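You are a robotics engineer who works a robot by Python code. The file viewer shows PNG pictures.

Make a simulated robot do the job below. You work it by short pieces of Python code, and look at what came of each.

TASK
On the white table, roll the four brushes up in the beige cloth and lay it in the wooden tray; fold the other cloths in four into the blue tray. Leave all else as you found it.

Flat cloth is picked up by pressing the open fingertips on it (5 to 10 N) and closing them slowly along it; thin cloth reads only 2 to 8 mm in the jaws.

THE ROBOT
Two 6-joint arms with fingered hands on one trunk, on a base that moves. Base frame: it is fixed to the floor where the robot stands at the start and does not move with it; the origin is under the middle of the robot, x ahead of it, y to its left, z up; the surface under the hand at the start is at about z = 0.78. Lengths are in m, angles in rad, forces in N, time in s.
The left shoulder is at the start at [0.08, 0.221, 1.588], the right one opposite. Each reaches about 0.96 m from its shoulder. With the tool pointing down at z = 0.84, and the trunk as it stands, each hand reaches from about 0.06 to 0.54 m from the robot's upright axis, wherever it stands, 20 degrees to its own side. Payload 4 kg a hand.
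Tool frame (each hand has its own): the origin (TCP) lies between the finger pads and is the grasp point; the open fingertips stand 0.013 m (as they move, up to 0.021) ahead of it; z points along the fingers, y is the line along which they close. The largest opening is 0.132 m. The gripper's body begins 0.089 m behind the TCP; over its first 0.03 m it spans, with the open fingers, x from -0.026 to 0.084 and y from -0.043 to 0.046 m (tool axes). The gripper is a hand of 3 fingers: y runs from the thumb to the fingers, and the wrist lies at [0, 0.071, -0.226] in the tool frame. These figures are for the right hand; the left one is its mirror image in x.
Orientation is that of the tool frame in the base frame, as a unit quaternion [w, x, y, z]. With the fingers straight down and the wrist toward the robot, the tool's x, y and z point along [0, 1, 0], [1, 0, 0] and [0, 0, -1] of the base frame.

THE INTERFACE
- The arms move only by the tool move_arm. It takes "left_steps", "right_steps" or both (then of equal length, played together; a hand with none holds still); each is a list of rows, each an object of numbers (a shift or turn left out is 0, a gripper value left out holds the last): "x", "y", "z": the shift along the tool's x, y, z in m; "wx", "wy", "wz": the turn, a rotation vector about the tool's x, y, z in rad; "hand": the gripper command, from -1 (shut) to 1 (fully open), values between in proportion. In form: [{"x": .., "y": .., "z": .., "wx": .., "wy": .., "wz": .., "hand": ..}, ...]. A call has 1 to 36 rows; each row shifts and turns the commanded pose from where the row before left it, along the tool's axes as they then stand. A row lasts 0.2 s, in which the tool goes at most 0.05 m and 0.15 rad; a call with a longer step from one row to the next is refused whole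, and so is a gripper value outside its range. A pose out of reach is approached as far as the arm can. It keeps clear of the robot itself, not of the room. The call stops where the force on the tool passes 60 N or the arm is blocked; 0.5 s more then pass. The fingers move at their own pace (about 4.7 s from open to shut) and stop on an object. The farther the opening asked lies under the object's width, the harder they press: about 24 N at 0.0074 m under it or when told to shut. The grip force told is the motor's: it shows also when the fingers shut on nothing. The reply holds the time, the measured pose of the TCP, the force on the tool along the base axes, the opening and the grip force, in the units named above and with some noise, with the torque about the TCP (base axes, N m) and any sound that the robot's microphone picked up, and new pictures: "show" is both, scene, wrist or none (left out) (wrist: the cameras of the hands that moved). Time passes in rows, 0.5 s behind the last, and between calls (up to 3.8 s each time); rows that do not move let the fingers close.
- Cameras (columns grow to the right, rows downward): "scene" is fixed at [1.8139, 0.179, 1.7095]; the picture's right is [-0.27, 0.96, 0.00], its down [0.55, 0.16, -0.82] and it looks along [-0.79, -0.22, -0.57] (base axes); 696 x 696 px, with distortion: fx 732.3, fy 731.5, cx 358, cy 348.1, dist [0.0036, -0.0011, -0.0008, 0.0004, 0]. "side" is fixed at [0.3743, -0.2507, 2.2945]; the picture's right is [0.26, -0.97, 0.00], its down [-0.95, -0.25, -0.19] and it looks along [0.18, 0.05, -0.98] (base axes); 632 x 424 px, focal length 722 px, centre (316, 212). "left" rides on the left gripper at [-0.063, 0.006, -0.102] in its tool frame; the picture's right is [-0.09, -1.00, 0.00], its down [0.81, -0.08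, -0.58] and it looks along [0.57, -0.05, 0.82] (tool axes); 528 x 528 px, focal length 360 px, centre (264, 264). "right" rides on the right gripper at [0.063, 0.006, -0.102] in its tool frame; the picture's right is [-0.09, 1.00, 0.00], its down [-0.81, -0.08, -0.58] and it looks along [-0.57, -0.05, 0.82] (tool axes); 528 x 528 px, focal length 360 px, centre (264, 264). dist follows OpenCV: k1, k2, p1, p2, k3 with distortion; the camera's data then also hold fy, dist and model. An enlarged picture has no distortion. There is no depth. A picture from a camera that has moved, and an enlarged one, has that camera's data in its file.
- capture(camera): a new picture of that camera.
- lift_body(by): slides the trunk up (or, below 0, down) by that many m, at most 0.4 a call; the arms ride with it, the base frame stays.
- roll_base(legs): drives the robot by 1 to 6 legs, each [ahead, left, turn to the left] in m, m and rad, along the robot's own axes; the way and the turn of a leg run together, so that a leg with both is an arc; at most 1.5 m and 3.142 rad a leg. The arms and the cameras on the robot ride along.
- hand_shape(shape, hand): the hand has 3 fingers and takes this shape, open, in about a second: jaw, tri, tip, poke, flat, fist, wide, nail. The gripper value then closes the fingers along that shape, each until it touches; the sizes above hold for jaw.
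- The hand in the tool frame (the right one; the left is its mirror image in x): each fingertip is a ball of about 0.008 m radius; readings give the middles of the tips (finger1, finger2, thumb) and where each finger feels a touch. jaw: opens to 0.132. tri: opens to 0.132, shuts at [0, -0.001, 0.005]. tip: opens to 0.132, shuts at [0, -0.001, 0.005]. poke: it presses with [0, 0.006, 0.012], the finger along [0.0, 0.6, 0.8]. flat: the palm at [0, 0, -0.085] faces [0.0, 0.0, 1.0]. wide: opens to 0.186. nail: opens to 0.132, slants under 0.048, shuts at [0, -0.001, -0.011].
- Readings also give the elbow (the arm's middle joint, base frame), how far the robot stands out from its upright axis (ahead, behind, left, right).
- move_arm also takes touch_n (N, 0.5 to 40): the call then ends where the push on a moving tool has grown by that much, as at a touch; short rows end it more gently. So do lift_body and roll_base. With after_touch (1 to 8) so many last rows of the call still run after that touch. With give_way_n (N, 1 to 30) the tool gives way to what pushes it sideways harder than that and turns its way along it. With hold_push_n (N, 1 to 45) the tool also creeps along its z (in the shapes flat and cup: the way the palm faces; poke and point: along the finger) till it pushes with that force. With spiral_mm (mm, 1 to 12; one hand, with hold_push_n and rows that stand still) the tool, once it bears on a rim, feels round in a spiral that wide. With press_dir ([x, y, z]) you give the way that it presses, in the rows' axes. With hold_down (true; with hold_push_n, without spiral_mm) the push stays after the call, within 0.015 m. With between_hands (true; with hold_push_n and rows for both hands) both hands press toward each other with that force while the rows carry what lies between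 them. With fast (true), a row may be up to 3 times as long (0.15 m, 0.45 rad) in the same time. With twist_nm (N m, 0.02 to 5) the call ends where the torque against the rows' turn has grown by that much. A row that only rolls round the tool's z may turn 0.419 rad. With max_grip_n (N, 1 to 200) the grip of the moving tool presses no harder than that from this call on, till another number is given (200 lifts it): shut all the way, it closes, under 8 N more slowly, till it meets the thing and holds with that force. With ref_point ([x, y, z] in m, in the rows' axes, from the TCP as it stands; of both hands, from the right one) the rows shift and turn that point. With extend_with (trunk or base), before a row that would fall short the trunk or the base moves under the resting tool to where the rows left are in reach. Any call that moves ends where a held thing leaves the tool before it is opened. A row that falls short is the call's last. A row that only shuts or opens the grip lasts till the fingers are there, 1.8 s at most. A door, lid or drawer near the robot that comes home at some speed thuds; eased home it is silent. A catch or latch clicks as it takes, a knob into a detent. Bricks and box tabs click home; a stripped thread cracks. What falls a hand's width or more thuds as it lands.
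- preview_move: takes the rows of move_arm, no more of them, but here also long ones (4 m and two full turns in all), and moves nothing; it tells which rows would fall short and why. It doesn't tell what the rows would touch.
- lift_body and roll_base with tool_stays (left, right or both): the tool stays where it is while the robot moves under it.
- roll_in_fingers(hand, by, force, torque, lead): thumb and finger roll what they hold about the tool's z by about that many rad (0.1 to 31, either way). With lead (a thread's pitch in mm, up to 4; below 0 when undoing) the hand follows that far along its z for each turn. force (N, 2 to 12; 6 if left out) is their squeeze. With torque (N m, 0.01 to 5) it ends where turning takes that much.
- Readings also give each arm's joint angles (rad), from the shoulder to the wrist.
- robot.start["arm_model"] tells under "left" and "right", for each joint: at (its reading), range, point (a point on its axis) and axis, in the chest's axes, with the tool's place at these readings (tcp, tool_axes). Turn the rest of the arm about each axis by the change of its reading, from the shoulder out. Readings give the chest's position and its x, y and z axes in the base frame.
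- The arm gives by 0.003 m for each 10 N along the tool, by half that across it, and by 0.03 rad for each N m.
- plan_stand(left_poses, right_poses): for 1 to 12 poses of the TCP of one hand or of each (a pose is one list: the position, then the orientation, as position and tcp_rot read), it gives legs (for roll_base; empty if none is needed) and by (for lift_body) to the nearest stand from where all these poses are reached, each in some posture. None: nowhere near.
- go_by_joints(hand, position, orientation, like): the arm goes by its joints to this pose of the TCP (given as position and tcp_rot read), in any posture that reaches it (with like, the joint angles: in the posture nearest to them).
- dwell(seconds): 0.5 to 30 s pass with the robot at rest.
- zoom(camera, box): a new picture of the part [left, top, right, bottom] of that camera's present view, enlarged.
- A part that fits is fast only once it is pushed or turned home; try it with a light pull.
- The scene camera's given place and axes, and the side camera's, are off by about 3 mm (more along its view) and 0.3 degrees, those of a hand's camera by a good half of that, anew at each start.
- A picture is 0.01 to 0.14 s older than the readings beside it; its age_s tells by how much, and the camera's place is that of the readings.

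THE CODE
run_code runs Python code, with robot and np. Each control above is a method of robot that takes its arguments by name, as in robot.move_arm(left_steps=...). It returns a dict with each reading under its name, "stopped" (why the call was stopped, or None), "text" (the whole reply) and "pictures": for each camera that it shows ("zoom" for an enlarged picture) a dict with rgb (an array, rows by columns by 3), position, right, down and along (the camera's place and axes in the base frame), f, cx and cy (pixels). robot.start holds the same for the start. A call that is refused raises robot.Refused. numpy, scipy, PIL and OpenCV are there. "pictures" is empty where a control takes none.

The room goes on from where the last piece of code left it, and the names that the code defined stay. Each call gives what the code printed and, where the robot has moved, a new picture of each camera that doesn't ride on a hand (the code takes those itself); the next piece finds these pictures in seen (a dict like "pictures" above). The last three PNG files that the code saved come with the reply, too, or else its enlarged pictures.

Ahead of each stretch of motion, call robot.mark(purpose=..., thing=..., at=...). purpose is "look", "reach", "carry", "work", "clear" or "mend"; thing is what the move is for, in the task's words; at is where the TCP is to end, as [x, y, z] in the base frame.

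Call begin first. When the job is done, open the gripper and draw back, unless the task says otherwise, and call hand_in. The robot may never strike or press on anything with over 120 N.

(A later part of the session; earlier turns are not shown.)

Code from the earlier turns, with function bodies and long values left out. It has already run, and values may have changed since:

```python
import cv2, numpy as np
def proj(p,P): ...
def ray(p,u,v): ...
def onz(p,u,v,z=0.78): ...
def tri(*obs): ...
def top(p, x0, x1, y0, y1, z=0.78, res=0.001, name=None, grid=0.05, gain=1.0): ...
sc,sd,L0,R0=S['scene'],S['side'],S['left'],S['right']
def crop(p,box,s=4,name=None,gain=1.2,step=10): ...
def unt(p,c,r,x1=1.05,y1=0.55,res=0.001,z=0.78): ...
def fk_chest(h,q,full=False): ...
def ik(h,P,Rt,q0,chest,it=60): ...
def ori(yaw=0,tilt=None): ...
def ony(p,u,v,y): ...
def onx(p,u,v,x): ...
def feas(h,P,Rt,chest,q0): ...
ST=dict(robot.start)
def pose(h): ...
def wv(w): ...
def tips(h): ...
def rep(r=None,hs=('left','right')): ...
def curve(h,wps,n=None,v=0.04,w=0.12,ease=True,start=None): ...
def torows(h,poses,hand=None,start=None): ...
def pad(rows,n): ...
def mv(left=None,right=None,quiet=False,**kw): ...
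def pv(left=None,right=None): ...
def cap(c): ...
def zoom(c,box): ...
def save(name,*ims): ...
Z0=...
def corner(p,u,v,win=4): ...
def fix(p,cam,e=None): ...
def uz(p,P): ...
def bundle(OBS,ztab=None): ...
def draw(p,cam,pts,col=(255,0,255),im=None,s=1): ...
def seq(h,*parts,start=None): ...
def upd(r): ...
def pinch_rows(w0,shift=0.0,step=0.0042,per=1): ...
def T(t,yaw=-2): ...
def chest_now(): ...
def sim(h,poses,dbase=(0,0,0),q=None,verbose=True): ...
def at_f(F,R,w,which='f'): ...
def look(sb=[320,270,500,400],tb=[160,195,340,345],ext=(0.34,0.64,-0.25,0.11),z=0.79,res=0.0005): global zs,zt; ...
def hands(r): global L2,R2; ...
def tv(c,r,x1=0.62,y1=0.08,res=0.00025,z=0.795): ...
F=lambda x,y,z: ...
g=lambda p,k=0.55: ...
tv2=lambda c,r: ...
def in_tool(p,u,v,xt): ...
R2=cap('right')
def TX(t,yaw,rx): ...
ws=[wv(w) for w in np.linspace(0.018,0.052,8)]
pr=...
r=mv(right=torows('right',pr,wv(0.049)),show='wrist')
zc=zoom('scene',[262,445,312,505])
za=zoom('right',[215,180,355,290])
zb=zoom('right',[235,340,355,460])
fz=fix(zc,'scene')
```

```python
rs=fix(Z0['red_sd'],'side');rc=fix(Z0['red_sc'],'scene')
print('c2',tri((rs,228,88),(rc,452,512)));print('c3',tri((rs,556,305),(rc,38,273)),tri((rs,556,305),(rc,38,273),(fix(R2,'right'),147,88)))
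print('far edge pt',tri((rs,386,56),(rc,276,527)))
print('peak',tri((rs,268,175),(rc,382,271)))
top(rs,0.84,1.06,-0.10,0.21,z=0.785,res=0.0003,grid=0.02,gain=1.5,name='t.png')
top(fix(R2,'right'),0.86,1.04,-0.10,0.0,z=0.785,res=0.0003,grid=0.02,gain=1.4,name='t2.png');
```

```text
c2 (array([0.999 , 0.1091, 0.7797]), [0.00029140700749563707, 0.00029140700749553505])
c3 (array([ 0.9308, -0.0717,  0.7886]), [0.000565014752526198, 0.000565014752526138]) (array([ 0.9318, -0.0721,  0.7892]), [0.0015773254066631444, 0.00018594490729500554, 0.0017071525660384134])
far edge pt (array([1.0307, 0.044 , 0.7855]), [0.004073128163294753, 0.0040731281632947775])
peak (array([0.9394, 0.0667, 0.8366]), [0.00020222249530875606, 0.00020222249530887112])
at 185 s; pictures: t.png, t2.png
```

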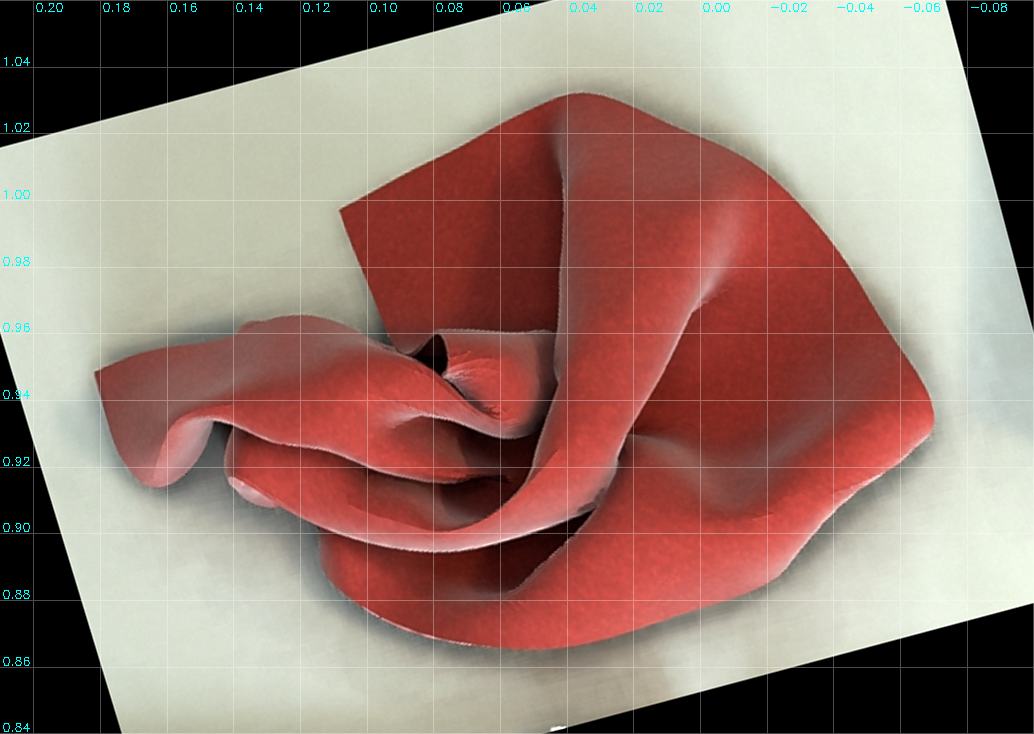

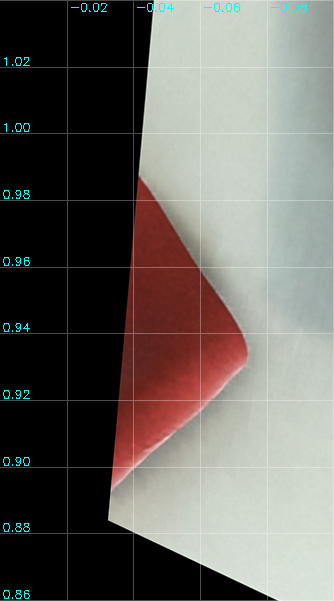

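```python
import inspect
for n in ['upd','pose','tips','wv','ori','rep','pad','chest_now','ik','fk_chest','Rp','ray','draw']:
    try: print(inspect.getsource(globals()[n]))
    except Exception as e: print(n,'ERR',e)
sc1=cap('scene');sd1=cap('side')
save('a.png',sc1['rgb'],sd1['rgb'])
save('b.png',Z0['red_sd']['rgb'],Z0['red_sc']['rgb'])
save('c.png',Z0['grey_sd']['rgb'],Z0['grey_sc']['rgb'])
```

```text
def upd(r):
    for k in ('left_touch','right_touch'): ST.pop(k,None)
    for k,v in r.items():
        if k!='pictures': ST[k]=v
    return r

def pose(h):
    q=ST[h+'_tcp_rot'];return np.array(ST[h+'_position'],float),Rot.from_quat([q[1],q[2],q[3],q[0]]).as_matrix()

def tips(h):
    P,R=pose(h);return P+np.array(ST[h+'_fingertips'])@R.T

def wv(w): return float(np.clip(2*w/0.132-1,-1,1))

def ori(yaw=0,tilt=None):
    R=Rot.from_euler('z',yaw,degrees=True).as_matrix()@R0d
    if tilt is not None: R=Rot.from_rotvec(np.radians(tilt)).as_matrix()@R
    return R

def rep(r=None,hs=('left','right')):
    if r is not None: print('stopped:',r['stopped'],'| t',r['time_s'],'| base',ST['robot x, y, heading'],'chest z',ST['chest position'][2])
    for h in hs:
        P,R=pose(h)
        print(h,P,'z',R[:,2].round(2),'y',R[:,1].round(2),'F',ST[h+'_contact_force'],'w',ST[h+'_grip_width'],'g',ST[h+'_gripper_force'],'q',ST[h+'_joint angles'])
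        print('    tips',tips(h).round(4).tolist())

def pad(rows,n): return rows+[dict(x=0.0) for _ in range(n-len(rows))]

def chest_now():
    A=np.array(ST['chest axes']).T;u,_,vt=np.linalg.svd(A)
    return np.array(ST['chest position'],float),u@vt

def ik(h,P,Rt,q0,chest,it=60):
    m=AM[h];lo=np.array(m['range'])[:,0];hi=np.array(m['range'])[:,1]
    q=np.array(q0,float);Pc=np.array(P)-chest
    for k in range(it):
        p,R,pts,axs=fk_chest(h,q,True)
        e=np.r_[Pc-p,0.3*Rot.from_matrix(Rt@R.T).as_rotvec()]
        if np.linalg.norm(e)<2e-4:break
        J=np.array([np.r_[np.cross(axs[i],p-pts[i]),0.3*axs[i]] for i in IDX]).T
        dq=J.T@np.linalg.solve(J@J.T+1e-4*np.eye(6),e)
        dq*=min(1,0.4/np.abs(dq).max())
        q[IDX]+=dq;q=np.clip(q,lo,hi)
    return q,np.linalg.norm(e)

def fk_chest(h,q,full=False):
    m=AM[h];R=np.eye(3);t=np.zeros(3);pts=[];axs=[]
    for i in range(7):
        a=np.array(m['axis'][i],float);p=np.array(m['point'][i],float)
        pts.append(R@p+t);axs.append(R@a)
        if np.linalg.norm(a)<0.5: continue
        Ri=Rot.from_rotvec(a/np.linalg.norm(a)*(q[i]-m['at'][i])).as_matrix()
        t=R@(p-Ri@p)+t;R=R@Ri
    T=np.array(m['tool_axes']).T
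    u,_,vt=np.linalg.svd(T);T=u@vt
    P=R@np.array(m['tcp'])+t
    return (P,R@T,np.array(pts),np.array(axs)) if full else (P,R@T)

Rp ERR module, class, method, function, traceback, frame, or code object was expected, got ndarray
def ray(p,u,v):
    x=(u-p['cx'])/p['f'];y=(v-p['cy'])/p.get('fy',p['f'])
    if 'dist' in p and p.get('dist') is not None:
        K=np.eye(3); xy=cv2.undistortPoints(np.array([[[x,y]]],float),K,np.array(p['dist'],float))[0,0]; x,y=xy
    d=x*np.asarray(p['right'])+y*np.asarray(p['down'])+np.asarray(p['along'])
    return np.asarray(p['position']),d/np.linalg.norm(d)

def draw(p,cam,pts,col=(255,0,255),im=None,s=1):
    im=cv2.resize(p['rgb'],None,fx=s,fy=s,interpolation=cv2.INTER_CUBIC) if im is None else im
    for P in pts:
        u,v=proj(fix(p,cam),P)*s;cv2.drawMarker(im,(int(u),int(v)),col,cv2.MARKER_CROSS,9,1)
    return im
at 185 s; pictures: a.png, b.png, c.png
```

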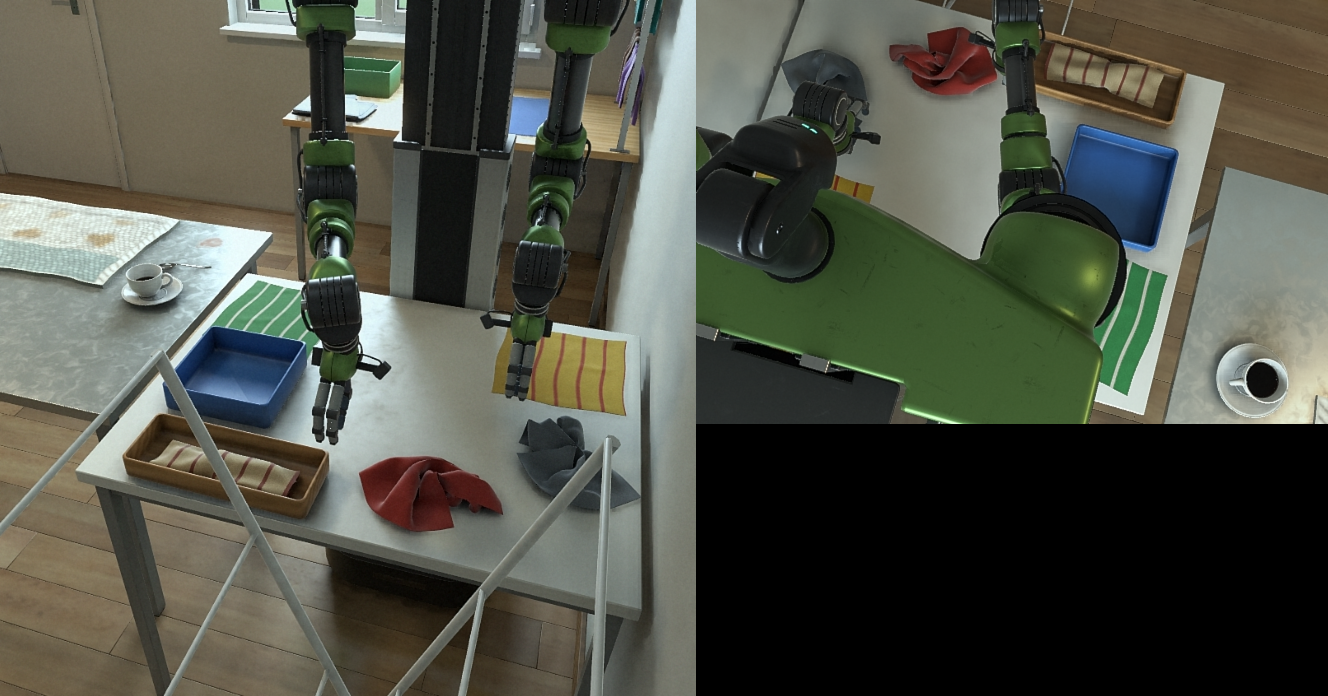

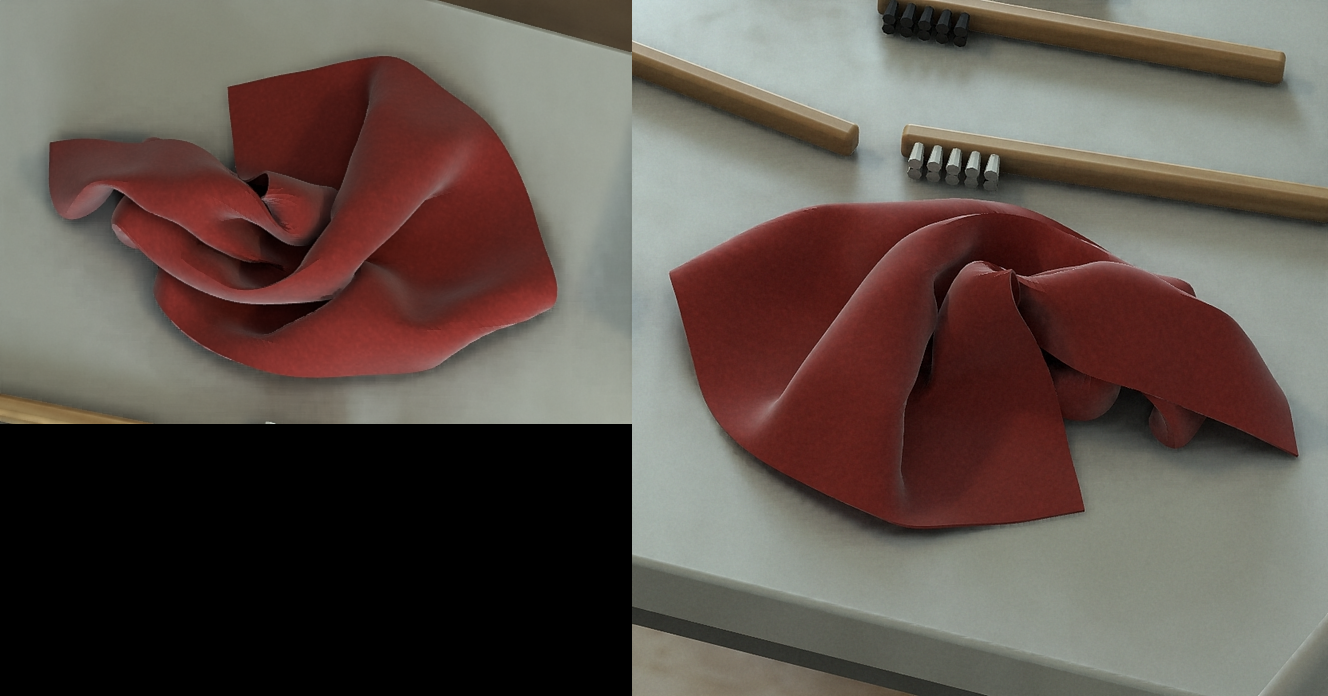

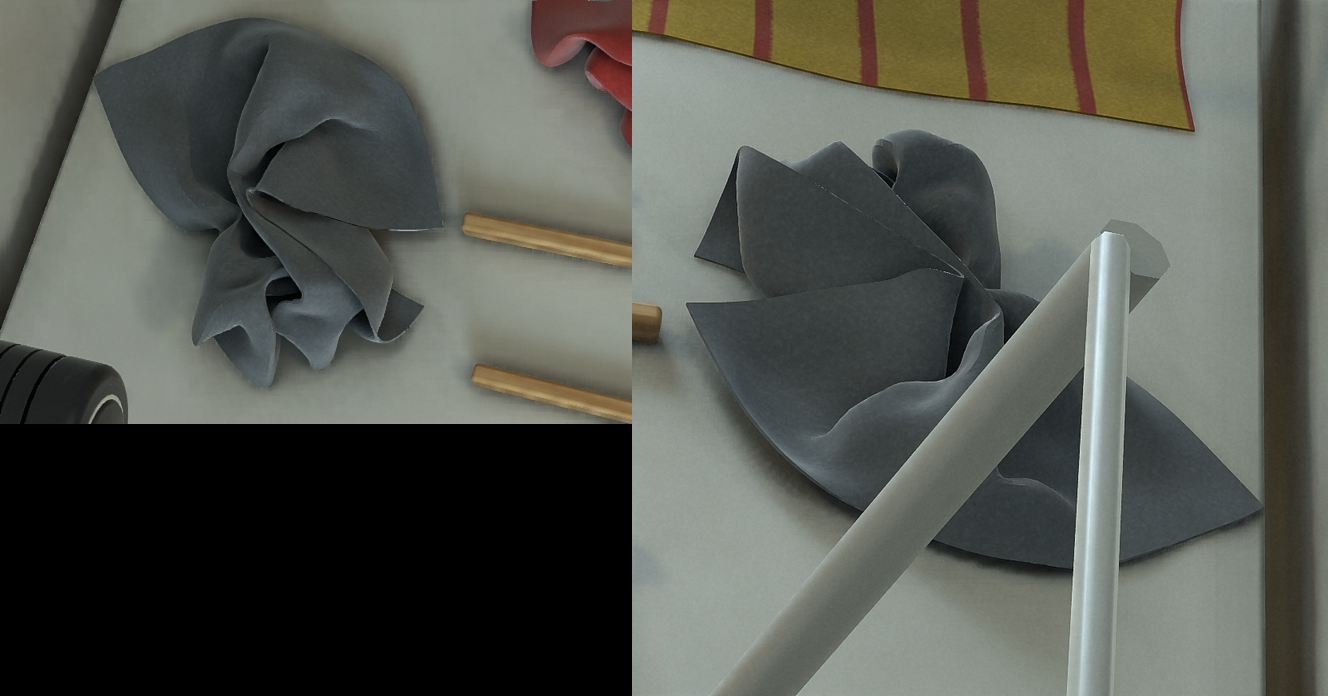

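```python
np.set_printoptions(precision=4,suppress=True)
p0=Z0['red_sc'];print({k:v for k,v in p0.items() if k!='rgb'})
# box of that zoom
s=p0['f']/sc['f'];l=sc['cx']-p0['cx']/s;t=sc['cy']-p0['cy']/s;print(s,l,t,696/s)
z1=zoom('scene',[int(round(l)),int(round(t)),int(round(l+696/s)),int(round(t+696/s))])
d=np.abs(z1['rgb'].astype(int)-p0['rgb']).max(2)
save('a.png',z1['rgb'],np.repeat(np.clip(d*5,0,255).astype(np.uint8)[...,None],3,2))
Rr=cap('right');save('b.png',g(Rr,0.7))
for yaw,tl in [(-55,0),(-55,8),(-70,0),(-90,0)]:
    R=ori(yaw,[0,-tl,0])
    for dz in (0,-0.04,-0.085):
        print(yaw,tl,dz,end=' ');sim('right',curve('right',[((0.94,-0.045,0.86),R),((0.94,-0.045,0.797),R)]),dbase=(0,0,dz))
```

```text
{'position': array([1.8139, 0.179 , 1.7095]), 'right': array([-0.2739,  0.9618,  0.    ]), 'down': array([ 0.5523,  0.1573, -0.8186]), 'along': array([-0.7873, -0.2242, -0.5743]), 'f': 3186.4, 'cx': 34.7, 'cy': -270.5, 'age_s': 0.115}
4.351222176703537 350.02522909866934 410.2664417524479 159.95505900075318
-55 0 0 right elbow y max -0.180 min -0.217, z min 1.16 | wrist y max -0.085 z min 1.03 | err max 0.0142 at 12 | dq max 0.31 | q end [-0.32  0.8   0.    0.11  0.7  -1.24  0.92]
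-55 0 -0.04 right elbow y max -0.197 min -0.217, z min 1.12 | wrist y max -0.085 z min 1.02 | err max 0.0066 at 0 | dq max 0.15 | q end [-0.32  0.6   0.    0.63  0.66 -1.49  1.12]
-55 0 -0.085 right elbow y max -0.202 min -0.216, z min 1.08 | wrist y max -0.085 z min 1.02 | err max 0.0563 at 0 | dq max 0.12 | q end [-0.32  0.52  0.    0.9   0.66 -1.65  1.24]
-55 8 0 right elbow y max -0.198 min -0.217, z min 1.16 | wrist y max -0.088 z min 1.03 | err max 0.0001 at 12 | dq max 0.16 | q end [-0.34  0.54  0.    0.62  0.65 -1.31  1.02]
-55 8 -0.04 right elbow y max -0.207 min -0.218, z min 1.12 | wrist y max -0.088 z min 1.03 | err max 0.0046 at 0 | dq max 0.11 | q end [-0.34  0.45  0.    0.89  0.63 -1.46  1.13]
-55 8 -0.085 right elbow y max -0.207 min -0.216, z min 1.08 | wrist y max -0.088 z min 1.03 | err max 0.0541 at 0 | dq max 0.12 | q end [-0.34  0.41  0.    1.09  0.62 -1.59  1.23]
-70 0 0 right elbow y max -0.194 min -0.218, z min 1.16 | wrist y max -0.089 z min 1.02 | err max 0.0001 at 14 | dq max 0.24 | q end [-0.31  0.64  0.    0.41  0.76 -1.21  1.19]
-70 0 -0.04 right elbow y max -0.206 min -0.218, z min 1.12 | wrist y max -0.089 z min 1.02 | err max 0.0057 at 0 | dq max 0.12 | q end [-0.31  0.51  0.    0.79  0.71 -1.39  1.35]
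-70 0 -0.085 right elbow y max -0.206 min -0.216, z min 1.08 | wrist y max -0.089 z min 1.02 | err max 0.0553 at 0 | dq max 0.12 | q end [-0.31  0.45  0.    1.01  0.7  -1.52  1.47]
-90 0 0 right elbow y max -0.207 min -0.218, z min 1.16 | wrist y max -0.094 z min 1.02 | err max 0.0001 at 18 | dq max 0.14 | q end [-0.32  0.48  0.    0.7   0.77 -1.08  1.54]
-90 0 -0.04 right elbow y max -0.210 min -0.219, z min 1.12 | wrist y max -0.094 z min 1.02 | err max 0.0048 at 0 | dq max 0.11 | q end [-0.32  0.41  0.    0.95  0.72 -1.21  1.67]
-90 0 -0.085 right elbow y max -0.209 min -0.220, z min 1.08 | wrist y max -0.094 z min 1.02 | err max 0.0543 at 0 | dq max 0.12 | q end [-0.32  0.37  0.    1.14  0.68 -1.33  1.77]
at 185 s; pictures: a.png, b.png
```

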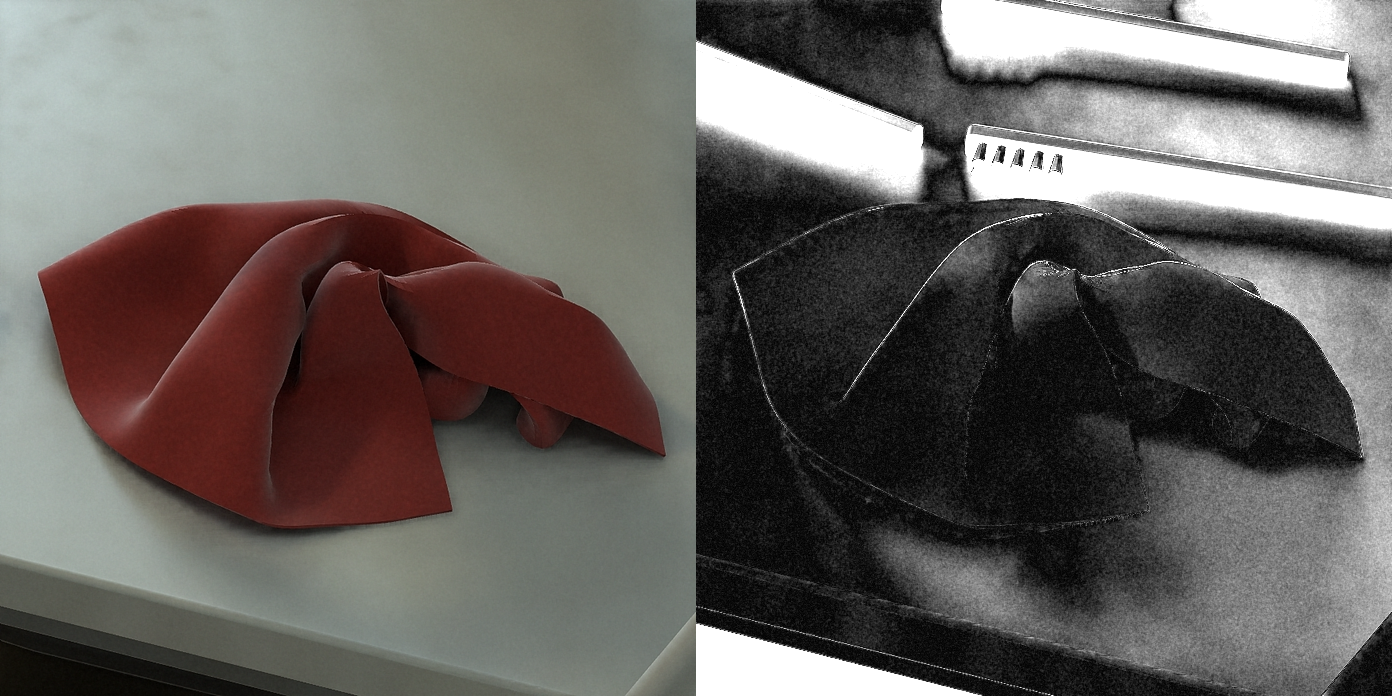

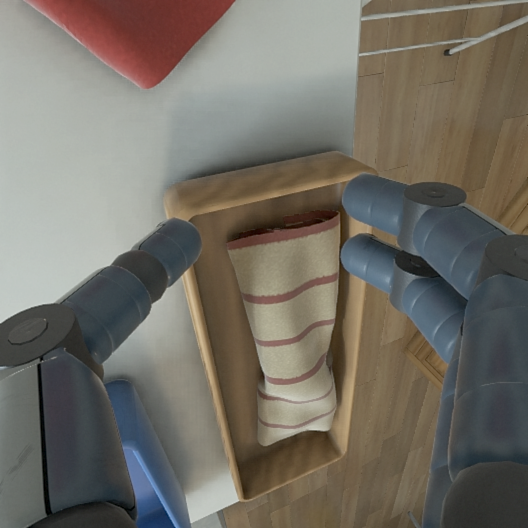

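```python
R=ori(-55,[0,-6,0])
robot.mark(purpose='reach',thing='red cloth',at=[0.935,-0.028,0.7975])
rows=seq('right',([((0.94,-0.045,0.872),ori(-45,[0,-9,0])),((0.935,-0.028,0.845),R)],None,wv(0.03)))
print(len(rows));r=mv(right=rows,show='wrist');Ra=r['pictures']['right']
rows=seq('right',([((0.935,-0.028,0.7985),R)],12,None,dict(ease=False)))
r=mv(right=rows,touch_n=3,show='wrist');print(r['text'][-700:])
z2=zoom('scene',[350,410,510,570])
save('a.png',g({'rgb':Ra['rgb']},0.7),g(r['pictures']['right'],0.7));save('b.png',z1['rgb'],z2['rgb'])
```

```text
11
stopped: None | t 187.3 | base [0.3777, -0.049, -0.01] chest z 1.5024
right [ 0.935  -0.028   0.8448] z [ 0.11 -0.   -0.99] y [ 0.57 -0.82  0.06] F [-0.8, 0.2, 0.2] w 0.0289 g 0.1 q [-0.367, 0.457, 0.0, 0.904, 0.634, -1.485, 1.189]
    tips [[0.9578, -0.0386, 0.8425], [0.9385, -0.0539, 0.8402], [0.9223, -0.0082, 0.8389]]
stopped: None | t 190.1 | base [0.3777, -0.049, -0.01] chest z 1.5024
right [ 0.9359 -0.0279  0.799 ] z [ 0.1   0.01 -0.99] y [ 0.57 -0.82  0.05] F [-0.3, 0.2, 0.7] w 0.0289 g 0.0 q [-0.363, 0.562, 0.0, 0.578, 0.665, -1.312, 1.047]
    tips [[0.9587, -0.0385, 0.7966], [0.9394, -0.0538, 0.7941], [0.9232, -0.0081, 0.7934]]
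_tcp_rot: [0.013, 0.952, 0.301, 0.05]
right_contact_force: [-0.3, 0.2, 0.7]
right_moment: [-0.06, -0.03, 0.0]
right_grip_width: 0.0289
right_gripper_force: 0.0
right_shape: jaw
right_fingertips: [[0.0122, 0.0216, 0.0047], [-0.0125, 0.0229, 0.0051], [0.0006, -0.0238, 0.0044]]
right_joint angles: [-0.363, 0.562, 0.0, 0.578, 0.665, -1.312, 1.047]
right_elbow: [0.674, -0.19, 1.206]
right joints allow a turn about the tool's z of: [1.571, -0.175]
trunk travel left (down, up): [-0.755, 0.085]
robot x, y, heading: [0.3777, -0.049, -0.01]
stands out: [0.63, 0.29, 0.29, 0.31]
chest position: [0.3814, -0.0483, 1.5024]
chest axes: [[1.0, -0.0083, -0.0019], [0.0083, 1.0, -0.0006], [0.0019, 0.0006, 1.0]]
at 190 s; pictures: scene, side, a.png, b.png
```

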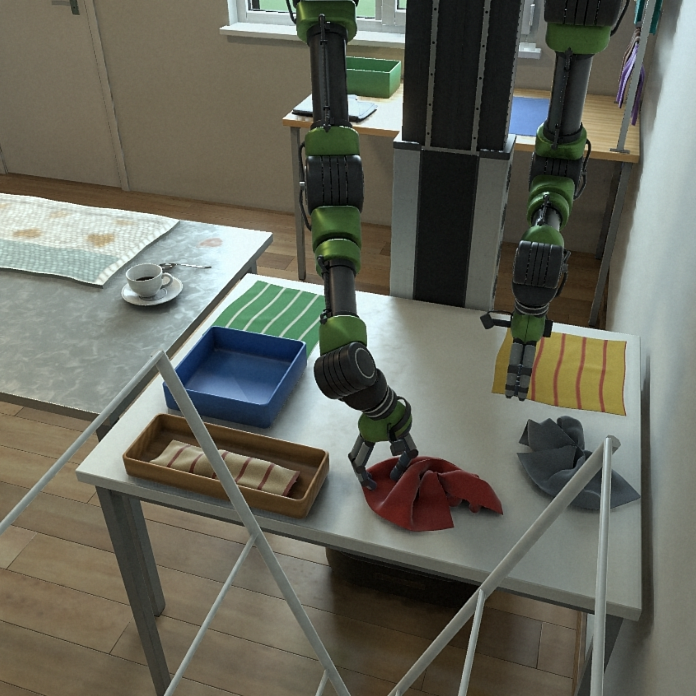

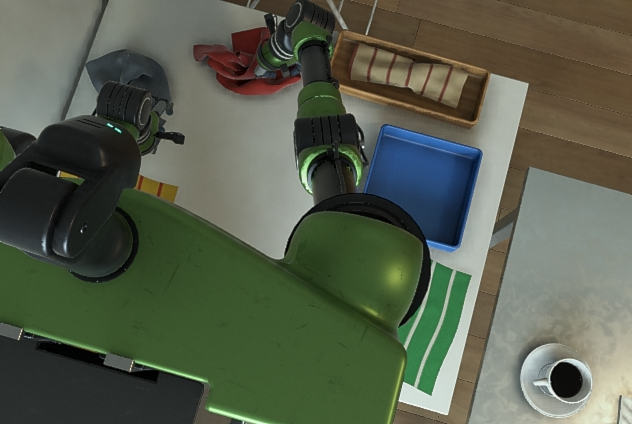

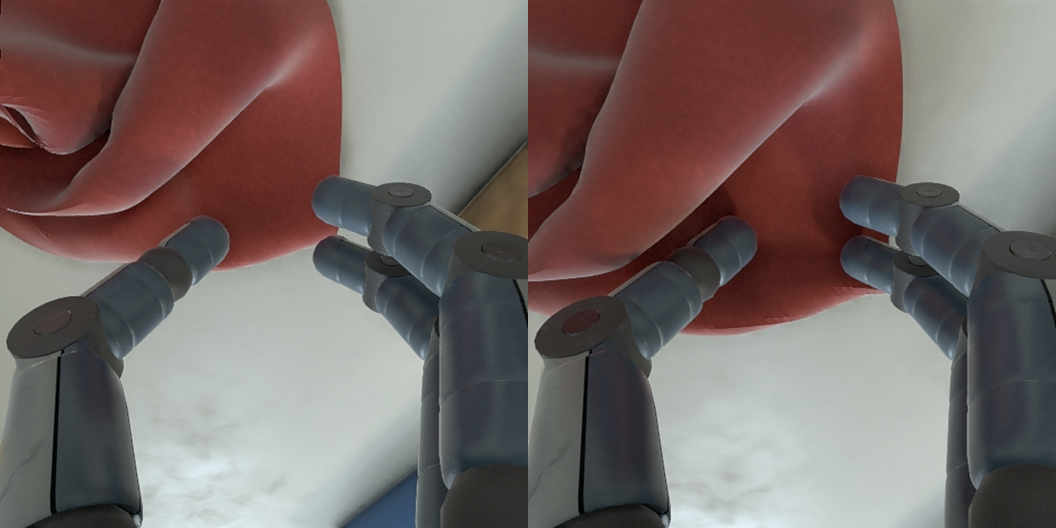

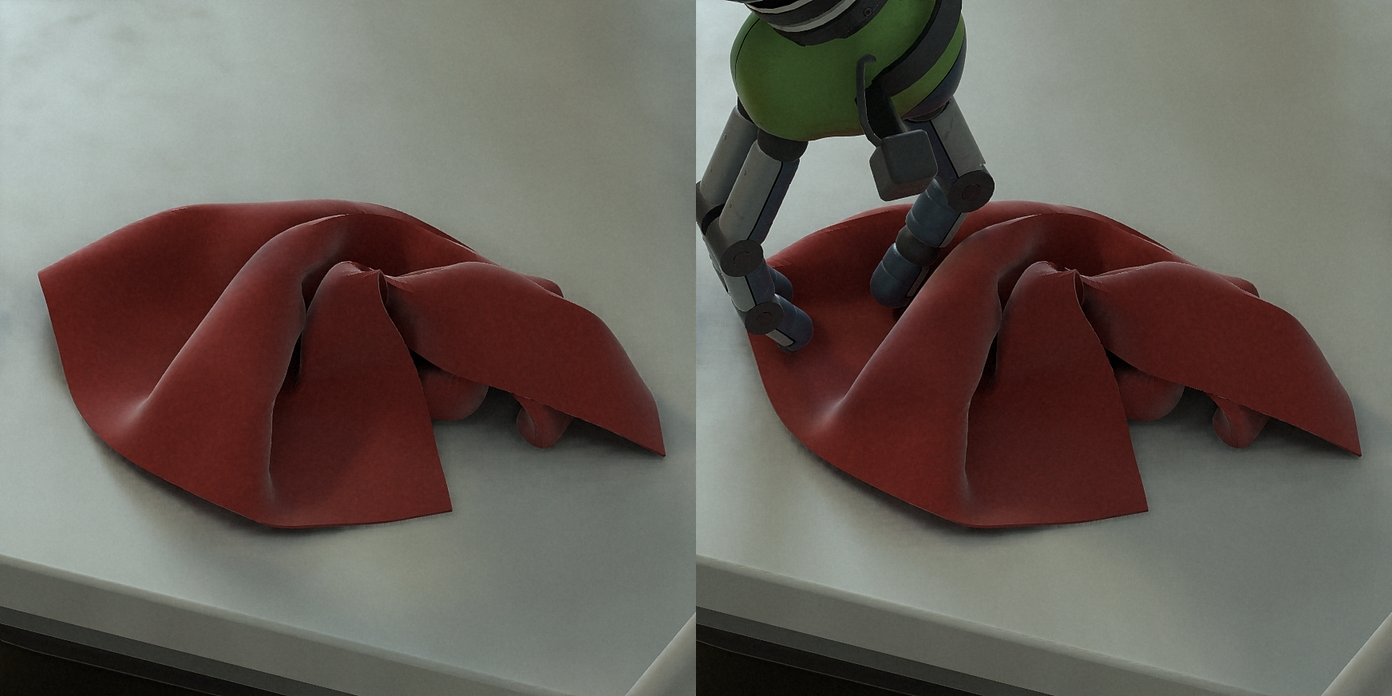

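```python
robot.mark(purpose='reach',thing='red cloth',at=[0.936,-0.028,0.796])
r=mv(right=[dict(x=0.0)]*5,hold_push_n=6,show='wrist');print(r['text'][:600]);print(r.get('right_touch'))
z3=zoom('scene',[350,410,510,570])
d=np.abs(z3['rgb'].astype(int)-z2['rgb']).max(2)
save('a.png',g(r['pictures']['right'],0.7));save('b.png',z3['rgb'],np.repeat(np.clip(d*5,0,255).astype(np.uint8)[...,None],3,2))
```

```text
stopped: None | t 191.5 | base [0.3776, -0.049, -0.01] chest z 1.5024
right [ 0.9356 -0.0276  0.7962] z [ 0.1   0.01 -0.99] y [ 0.57 -0.82  0.05] F [-1.7, 0.0, 4.5] w 0.03 g 0.1 q [-0.363, 0.583, 0.0, 0.529, 0.672, -1.295, 1.028]
    tips [[0.9584, -0.0382, 0.7937], [0.9393, -0.053, 0.7918], [0.9229, -0.0078, 0.7906]]
time_s: 191.5
left_position: [0.7366, 0.1693, 0.88]
left_tcp_rot: [0.184, 0.685, 0.682, 0.181]
left_contact_force: [0.0, 0.8, 0.4]
left_mean force: [-0.26, 0.68, 0.34]
left_moment: [-0.09, 0.02, -0.03]
left_grip_width: 0.027
left_gripper_force: 0.1
left_shape: jaw
left_fingertips: [[-0.0126, 0.0206, 0.0045], [0.0116, 0.021, 0.0048], [-0.0003, -0.022, 0.0041]]
left_joint angles: [0.003, -0.422, 0.0, 2.005, 0.002, -1.759, 0.0]
left_elbow: [0.341, 0.172, 1.145]
right_position: [0.9356, -0.0276, 0.7962]
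right_tcp_rot: [0.012, 0.952, 0.302, 0.049]
right_contact_force: [-1.7, 0.0, 4.5]
right_mean fo
[None, None, [-0.0049, -0.0263, 0.0135]]
at 192 s; pictures: scene, side, a.png, b.png
```

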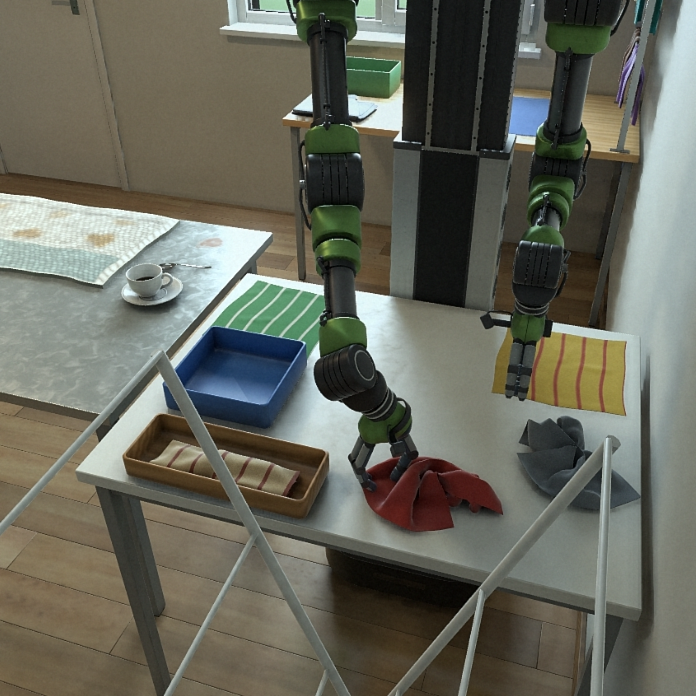

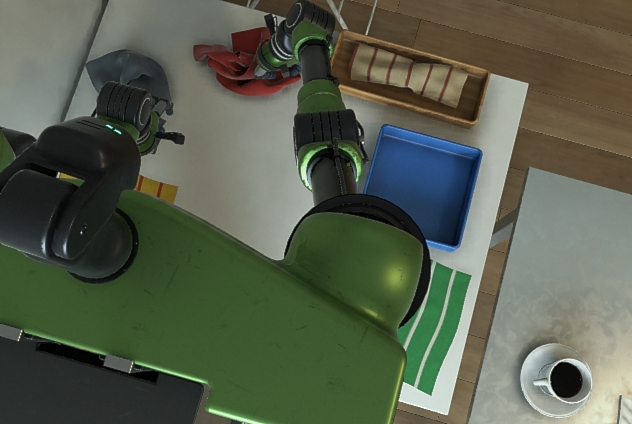

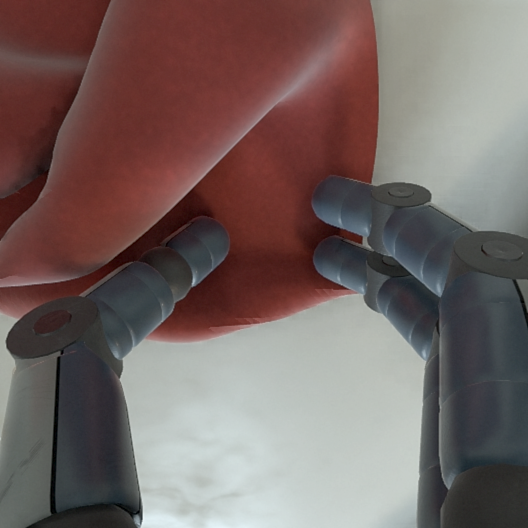

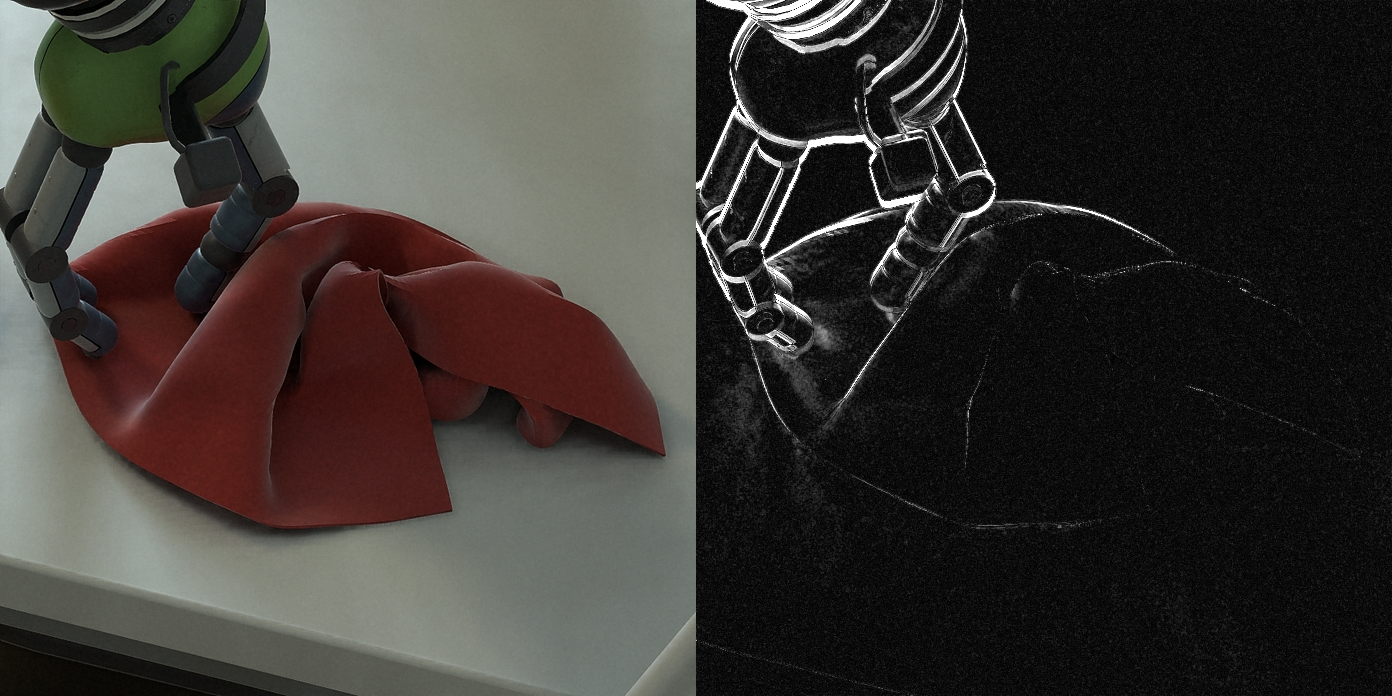

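```python
def flow(a,b):
    ga=cv2.cvtColor(a,cv2.COLOR_RGB2GRAY);gb=cv2.cvtColor(b,cv2.COLOR_RGB2GRAY)
    return ga,gb
ga,gb=flow(z1['rgb'],z3['rgb'])
pts=np.array([[40,273],[185,207],[350,203],[440,228],[345,214],[350,262],[385,272],[470,262],[598,310],[663,454],[451,511],[275,525],[115,445],[150,400],[268,450],[540,445],[425,368]],np.float32)
p1,st,er=cv2.calcOpticalFlowPyrLK(ga,gb,pts.reshape(-1,1,2),None,winSize=(25,25),maxLevel=1)
for a,b in zip(pts,p1[:,0]): print(a,(b-a).round(2))
a=crop(z1,[20,180,400,540],1.8,step=0,gain=1.5);b=crop(z3,[20,180,400,540],1.8,step=0,gain=1.5)
save('a.png',a,b)
```

```text
[ 40. 273.] [-68.97 -81.43]
[185. 207.] [-136.45 -218.08]
[350. 203.] [-12.8    1.93]
[440. 228.] [-3.74 -1.08]
[345. 214.] [-10.8    1.82]
[350. 262.] [-0.41 -0.07]
[385. 272.] [-0.11 -0.2 ]
[470. 262.] [-0.41 -0.5 ]
[598. 310.] [-0.08 -0.22]
[663. 454.] [ 0.09 -0.2 ]
[451. 511.] [0.22 0.12]
[275. 525.] [0.16 0.02]
[115. 445.] [-0.62 -2.25]
[150. 400.] [-3.71  5.1 ]
[268. 450.] [ 0.14 -0.03]
[540. 445.] [-0.   -0.17]
[425. 368.] [0.18 0.06]
at 192 s; pictures: a.png
```

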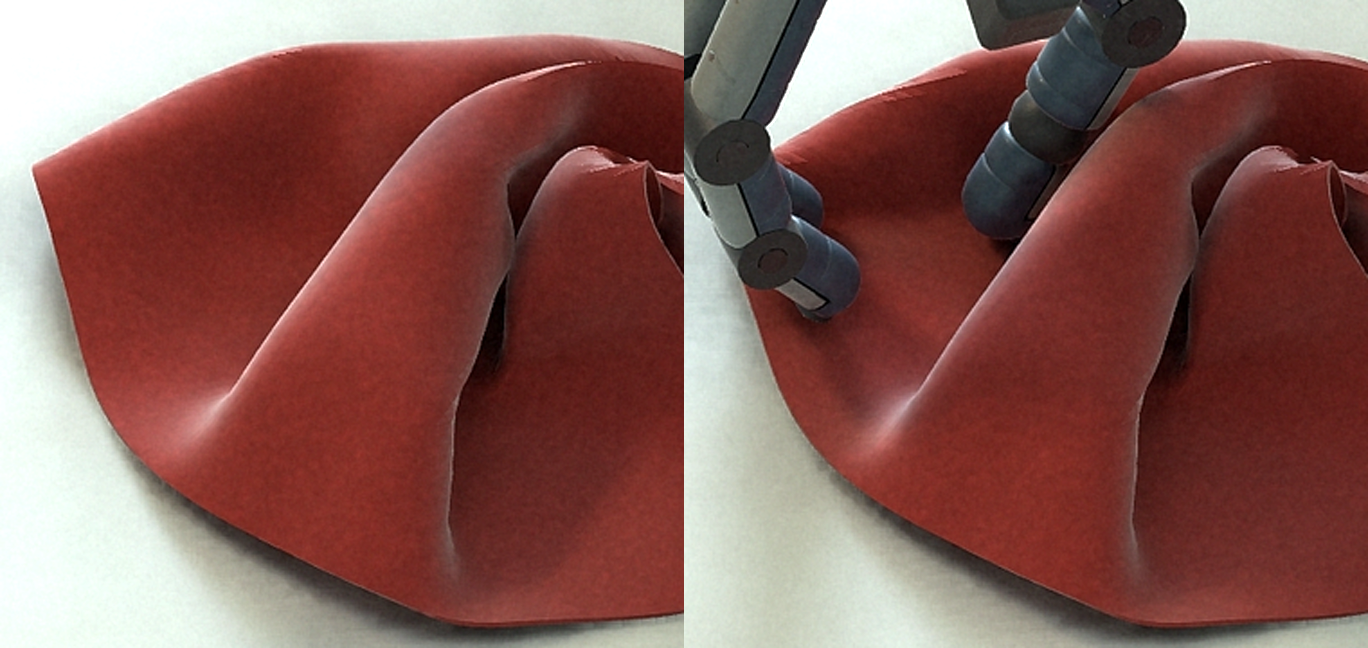

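```python
for dz in (-0.08,-0.1,-0.12):
    print('dz',dz)
    qL,_,_,_=sim('left',[pose('left')]*4,dbase=(0,0,dz))
    qR,_,_,_=sim('right',[pose('right')]*4+[(np.array([0.936,-0.028,0.797]),ori(-55))]*3,dbase=(0,0,dz))
    for yw in (24,35):
        psL=curve('left',[((0.88,0.13,0.89),ori(12,[0,-18,0])),((0.975,0.08,0.86),ori(yw,[0,-5,0])),((0.981,0.0755,0.797),ori(yw))])
        sim('left',psL,dbase=(0,0,dz),q=qL)
    sim('right',curve('right',[((0.93,-0.09,0.84),ori(-25,[0,-8,0]))]),dbase=(0,0,dz),q=qR)
print('lay-down')
for bx in (0,-0.06,-0.1):
  for x,z in [(0.9,1.03),(0.78,0.98),(0.66,0.91),(0.72,0.86),(0.785,0.80)]:
    out=[]
    for h,y in (('left',0.045),('right',-0.165)):
        for tl in range(0,70,5):
            q,e,E,W=sim(h,[(np.array([x,y,z]),T(tl,0))]*5,dbase=(bx,0,0.085),q=[0,0,0,1.5,0,-1.5,0],verbose=False)
            q,e,E,W=sim(h,[(np.array([x,y,z]),T(tl,0))],dbase=(bx,0,0.085),q=q,verbose=False)
            if e<0.001 and q[5]>-1.96: out.append((h,tl,round(E[0,1],3)));break
    print(bx,x,z,out)
```

```text
dz -0.08
left elbow y max 0.172 min 0.172, z min 1.06 | wrist y max 0.170 z min 1.11 | err max 0.0001 at 0 | dq max 0.00 | q end [ 0.   -0.41  0.    2.23  0.   -2.    0.  ]
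right elbow y max -0.196 min -0.203, z min 1.10 | wrist y max -0.086 z min 1.02 | err max 0.0001 at 4 | dq max 0.15 | q end [-0.35  0.53  0.    0.86  0.67 -1.61  1.25]
left elbow y max 0.173 min 0.140, z min 1.05 | wrist y max 0.168 z min 1.02 | err max 0.0980 at 4 | dq max 0.26 | q end [-0.11  0.74  0.    0.49  0.35 -1.84  0.52]
left elbow y max 0.173 min 0.146, z min 1.05 | wrist y max 0.167 z min 1.02 | err max 0.0980 at 4 | dq max 0.20 | q end [-0.09  0.68  0.    0.6   0.45 -1.83  0.7 ]
right elbow y max -0.205 min -0.218, z min 1.09 | wrist y max -0.091 z min 1.03 | err max 0.0001 at 0 | dq max 0.09 | q end [-0.3   0.41  0.    1.2   0.45 -1.99  0.81]
dz -0.1
left elbow y max 0.172 min 0.172, z min 1.04 | wrist y max 0.170 z min 1.11 | err max 0.0199 at 2 | dq max 0.00 | q end [ 0.   -0.4   0.    2.28  0.   -2.01  0.  ]
right elbow y max -0.198 min -0.204, z min 1.08 | wrist y max -0.086 z min 1.02 | err max 0.0001 at 0 | dq max 0.13 | q end [-0.35  0.51  0.    0.96  0.67 -1.67  1.3 ]
left elbow y max 0.172 min 0.141, z min 1.03 | wrist y max 0.168 z min 1.02 | err max 0.1244 at 4 | dq max 0.26 | q end [-0.11  0.68  0.    0.66  0.36 -1.95  0.56]
left elbow y max 0.173 min 0.147, z min 1.03 | wrist y max 0.167 z min 1.02 | err max 0.1243 at 4 | dq max 0.18 | q end [-0.09  0.64  0.    0.74  0.46 -1.91  0.74]
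right elbow y max -0.206 min -0.218, z min 1.07 | wrist y max -0.091 z min 1.03 | err max 0.0153 at 5 | dq max 0.09 | q end [-0.3   0.41  0.    1.26  0.46 -2.01  0.84]
dz -0.12
left elbow y max 0.172 min 0.172, z min 1.02 | wrist y max 0.170 z min 1.11 | err max 0.0459 at 0 | dq max 0.00 | q end [ 0.   -0.38  0.    2.33  0.   -2.01  0.  ]
right elbow y max -0.199 min -0.205, z min 1.06 | wrist y max -0.086 z min 1.02 | err max 0.0000 at 4 | dq max 0.12 | q end [-0.35  0.5   0.    1.04  0.68 -1.72  1.34]
left elbow y max 0.172 min 0.142, z min 1.01 | wrist y max 0.168 z min 1.02 | err max 0.1523 at 4 | dq max 0.26 | q end [-0.11  0.65  0.    0.78  0.37 -2.01  0.6 ]
left elbow y max 0.173 min 0.148, z min 1.01 | wrist y max 0.167 z min 1.02 | err max 0.1521 at 4 | dq max 0.18 | q end [-0.09  0.62  0.    0.84  0.47 -1.98  0.78]
right elbow y max -0.207 min -0.218, z min 1.05 | wrist y max -0.091 z min 1.03 | err max 0.0353 at 5 | dq max 0.09 | q end [-0.3   0.41  0.    1.32  0.47 -2.01  0.87]
lay-down
0 0.9 1.03 [('left', 35, np.float64(0.155)), ('right', 35, np.float64(-0.258))]
0 0.78 0.98 [('left', 25, np.float64(0.182)), ('right', 25, np.float64(-0.281))]
0 0.66 0.91 [('left', 10, np.float64(0.206)), ('right', 10, np.float64(-0.302))]
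0 0.72 0.86 [('left', 0, np.float64(0.159)), ('right', 5, np.float64(-0.267))]
0 0.785 0.8 [('left', 0, np.float64(0.126)), ('right', 0, np.float64(-0.233))]
-0.06 0.9 1.03 [('left', 30, np.float64(0.138)), ('right', 30, np.float64(-0.243))]
-0.06 0.78 0.98 [('left', 25, np.float64(0.162)), ('right', 25, np.float64(-0.263))]
-0.06 0.66 0.91 [('left', 15, np.float64(0.188)), ('right', 15, np.float64(-0.286))]
-0.06 0.72 0.86 [('left', 0, np.float64(0.142)), ('right', 0, np.float64(-0.246))]
-0.06 0.785 0.8 [('left', 5, np.float64(0.111)), ('right', 5, np.float64(-0.221))]
-0.1 0.9 1.03 [('left', 25, np.float64(0.128)), ('right', 25, np.float64(-0.234))]
-0.1 0.78 0.98 [('left', 25, np.float64(0.151)), ('right', 25, np.float64(-0.254))]
-0.1 0.66 0.91 [('left', 15, np.float64(0.172)), ('right', 15, np.float64(-0.272))]
-0.1 0.72 0.86 [('left', 0, np.float64(0.132)), ('right', 0, np.float64(-0.237))]
-0.1 0.785 0.8 [('left', 15, np.float64(0.116)), ('right', 15, np.float64(-0.224))]
at 192 s; pictures: none, as the robot has not moved
```

```python
robot.mark(purpose='reach',thing='red cloth',at=[0.936,-0.028,0.796])
r=upd(robot.lift_body(by=-0.07,tool_stays='both'));rep(r)
R=ori(-55,[0,0,0])
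P,_=pose('right')
rows=seq('right',([((0.938,-0.030,0.7965),R)],3,None,dict(ease=False)))
rows+= [dict(x=0.0)]*3+[dict(y=0.0,hand=-1.0)]*6+[dict(x=0.0)]*2
r=mv(right=rows,hold_push_n=7,max_grip_n=200,show='wrist');print(r.get('right_touch'))
z3=zoom('scene',[350,410,510,570])
save('a.png',g(r['pictures']['right'],0.7),g(z3,0.8))
```

```text
stopped: None | t 193.1 | base [0.3777, -0.049, -0.01] chest z 1.4335
left [0.7368 0.1693 0.8806] z [ 0.5  -0.01 -0.87] y [ 0.87 -0.    0.5 ] F [-0.5, 1.0, 0.0] w 0.027 g 0.0 q [0.002, -0.422, 0.0, 2.208, 0.003, -1.962, 0.0]
    tips [[0.7568, 0.1566, 0.887], [0.7575, 0.1808, 0.8869], [0.7198, 0.169, 0.8661]]
right [ 0.9359 -0.0277  0.7965] z [ 0.1   0.01 -0.99] y [ 0.57 -0.82  0.05] F [-0.2, 0.2, 2.6] w 0.0303 g 0.0 q [-0.363, 0.438, 0.0, 0.995, 0.642, -1.545, 1.225]
    tips [[0.9587, -0.0383, 0.7941], [0.9396, -0.0531, 0.7921], [0.9232, -0.0078, 0.7909]]
stopped: None | t 197.9 | base [0.3777, -0.049, -0.01] chest z 1.4338
right [ 0.9381 -0.0299  0.7954] z [ 0.  0. -1.] y [ 0.58 -0.82 -0.  ] F [0.1, -0.2, 6.5] w 0.0 g 24.4 q [-0.344, 0.539, 0.0, 0.817, 0.668, -1.578, 1.218]
    tips [[0.9506, -0.0264, 0.7911], [0.9314, -0.0403, 0.7906], [0.9348, -0.0257, 0.7915]]
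None
at 198 s; pictures: scene, side, a.png
```

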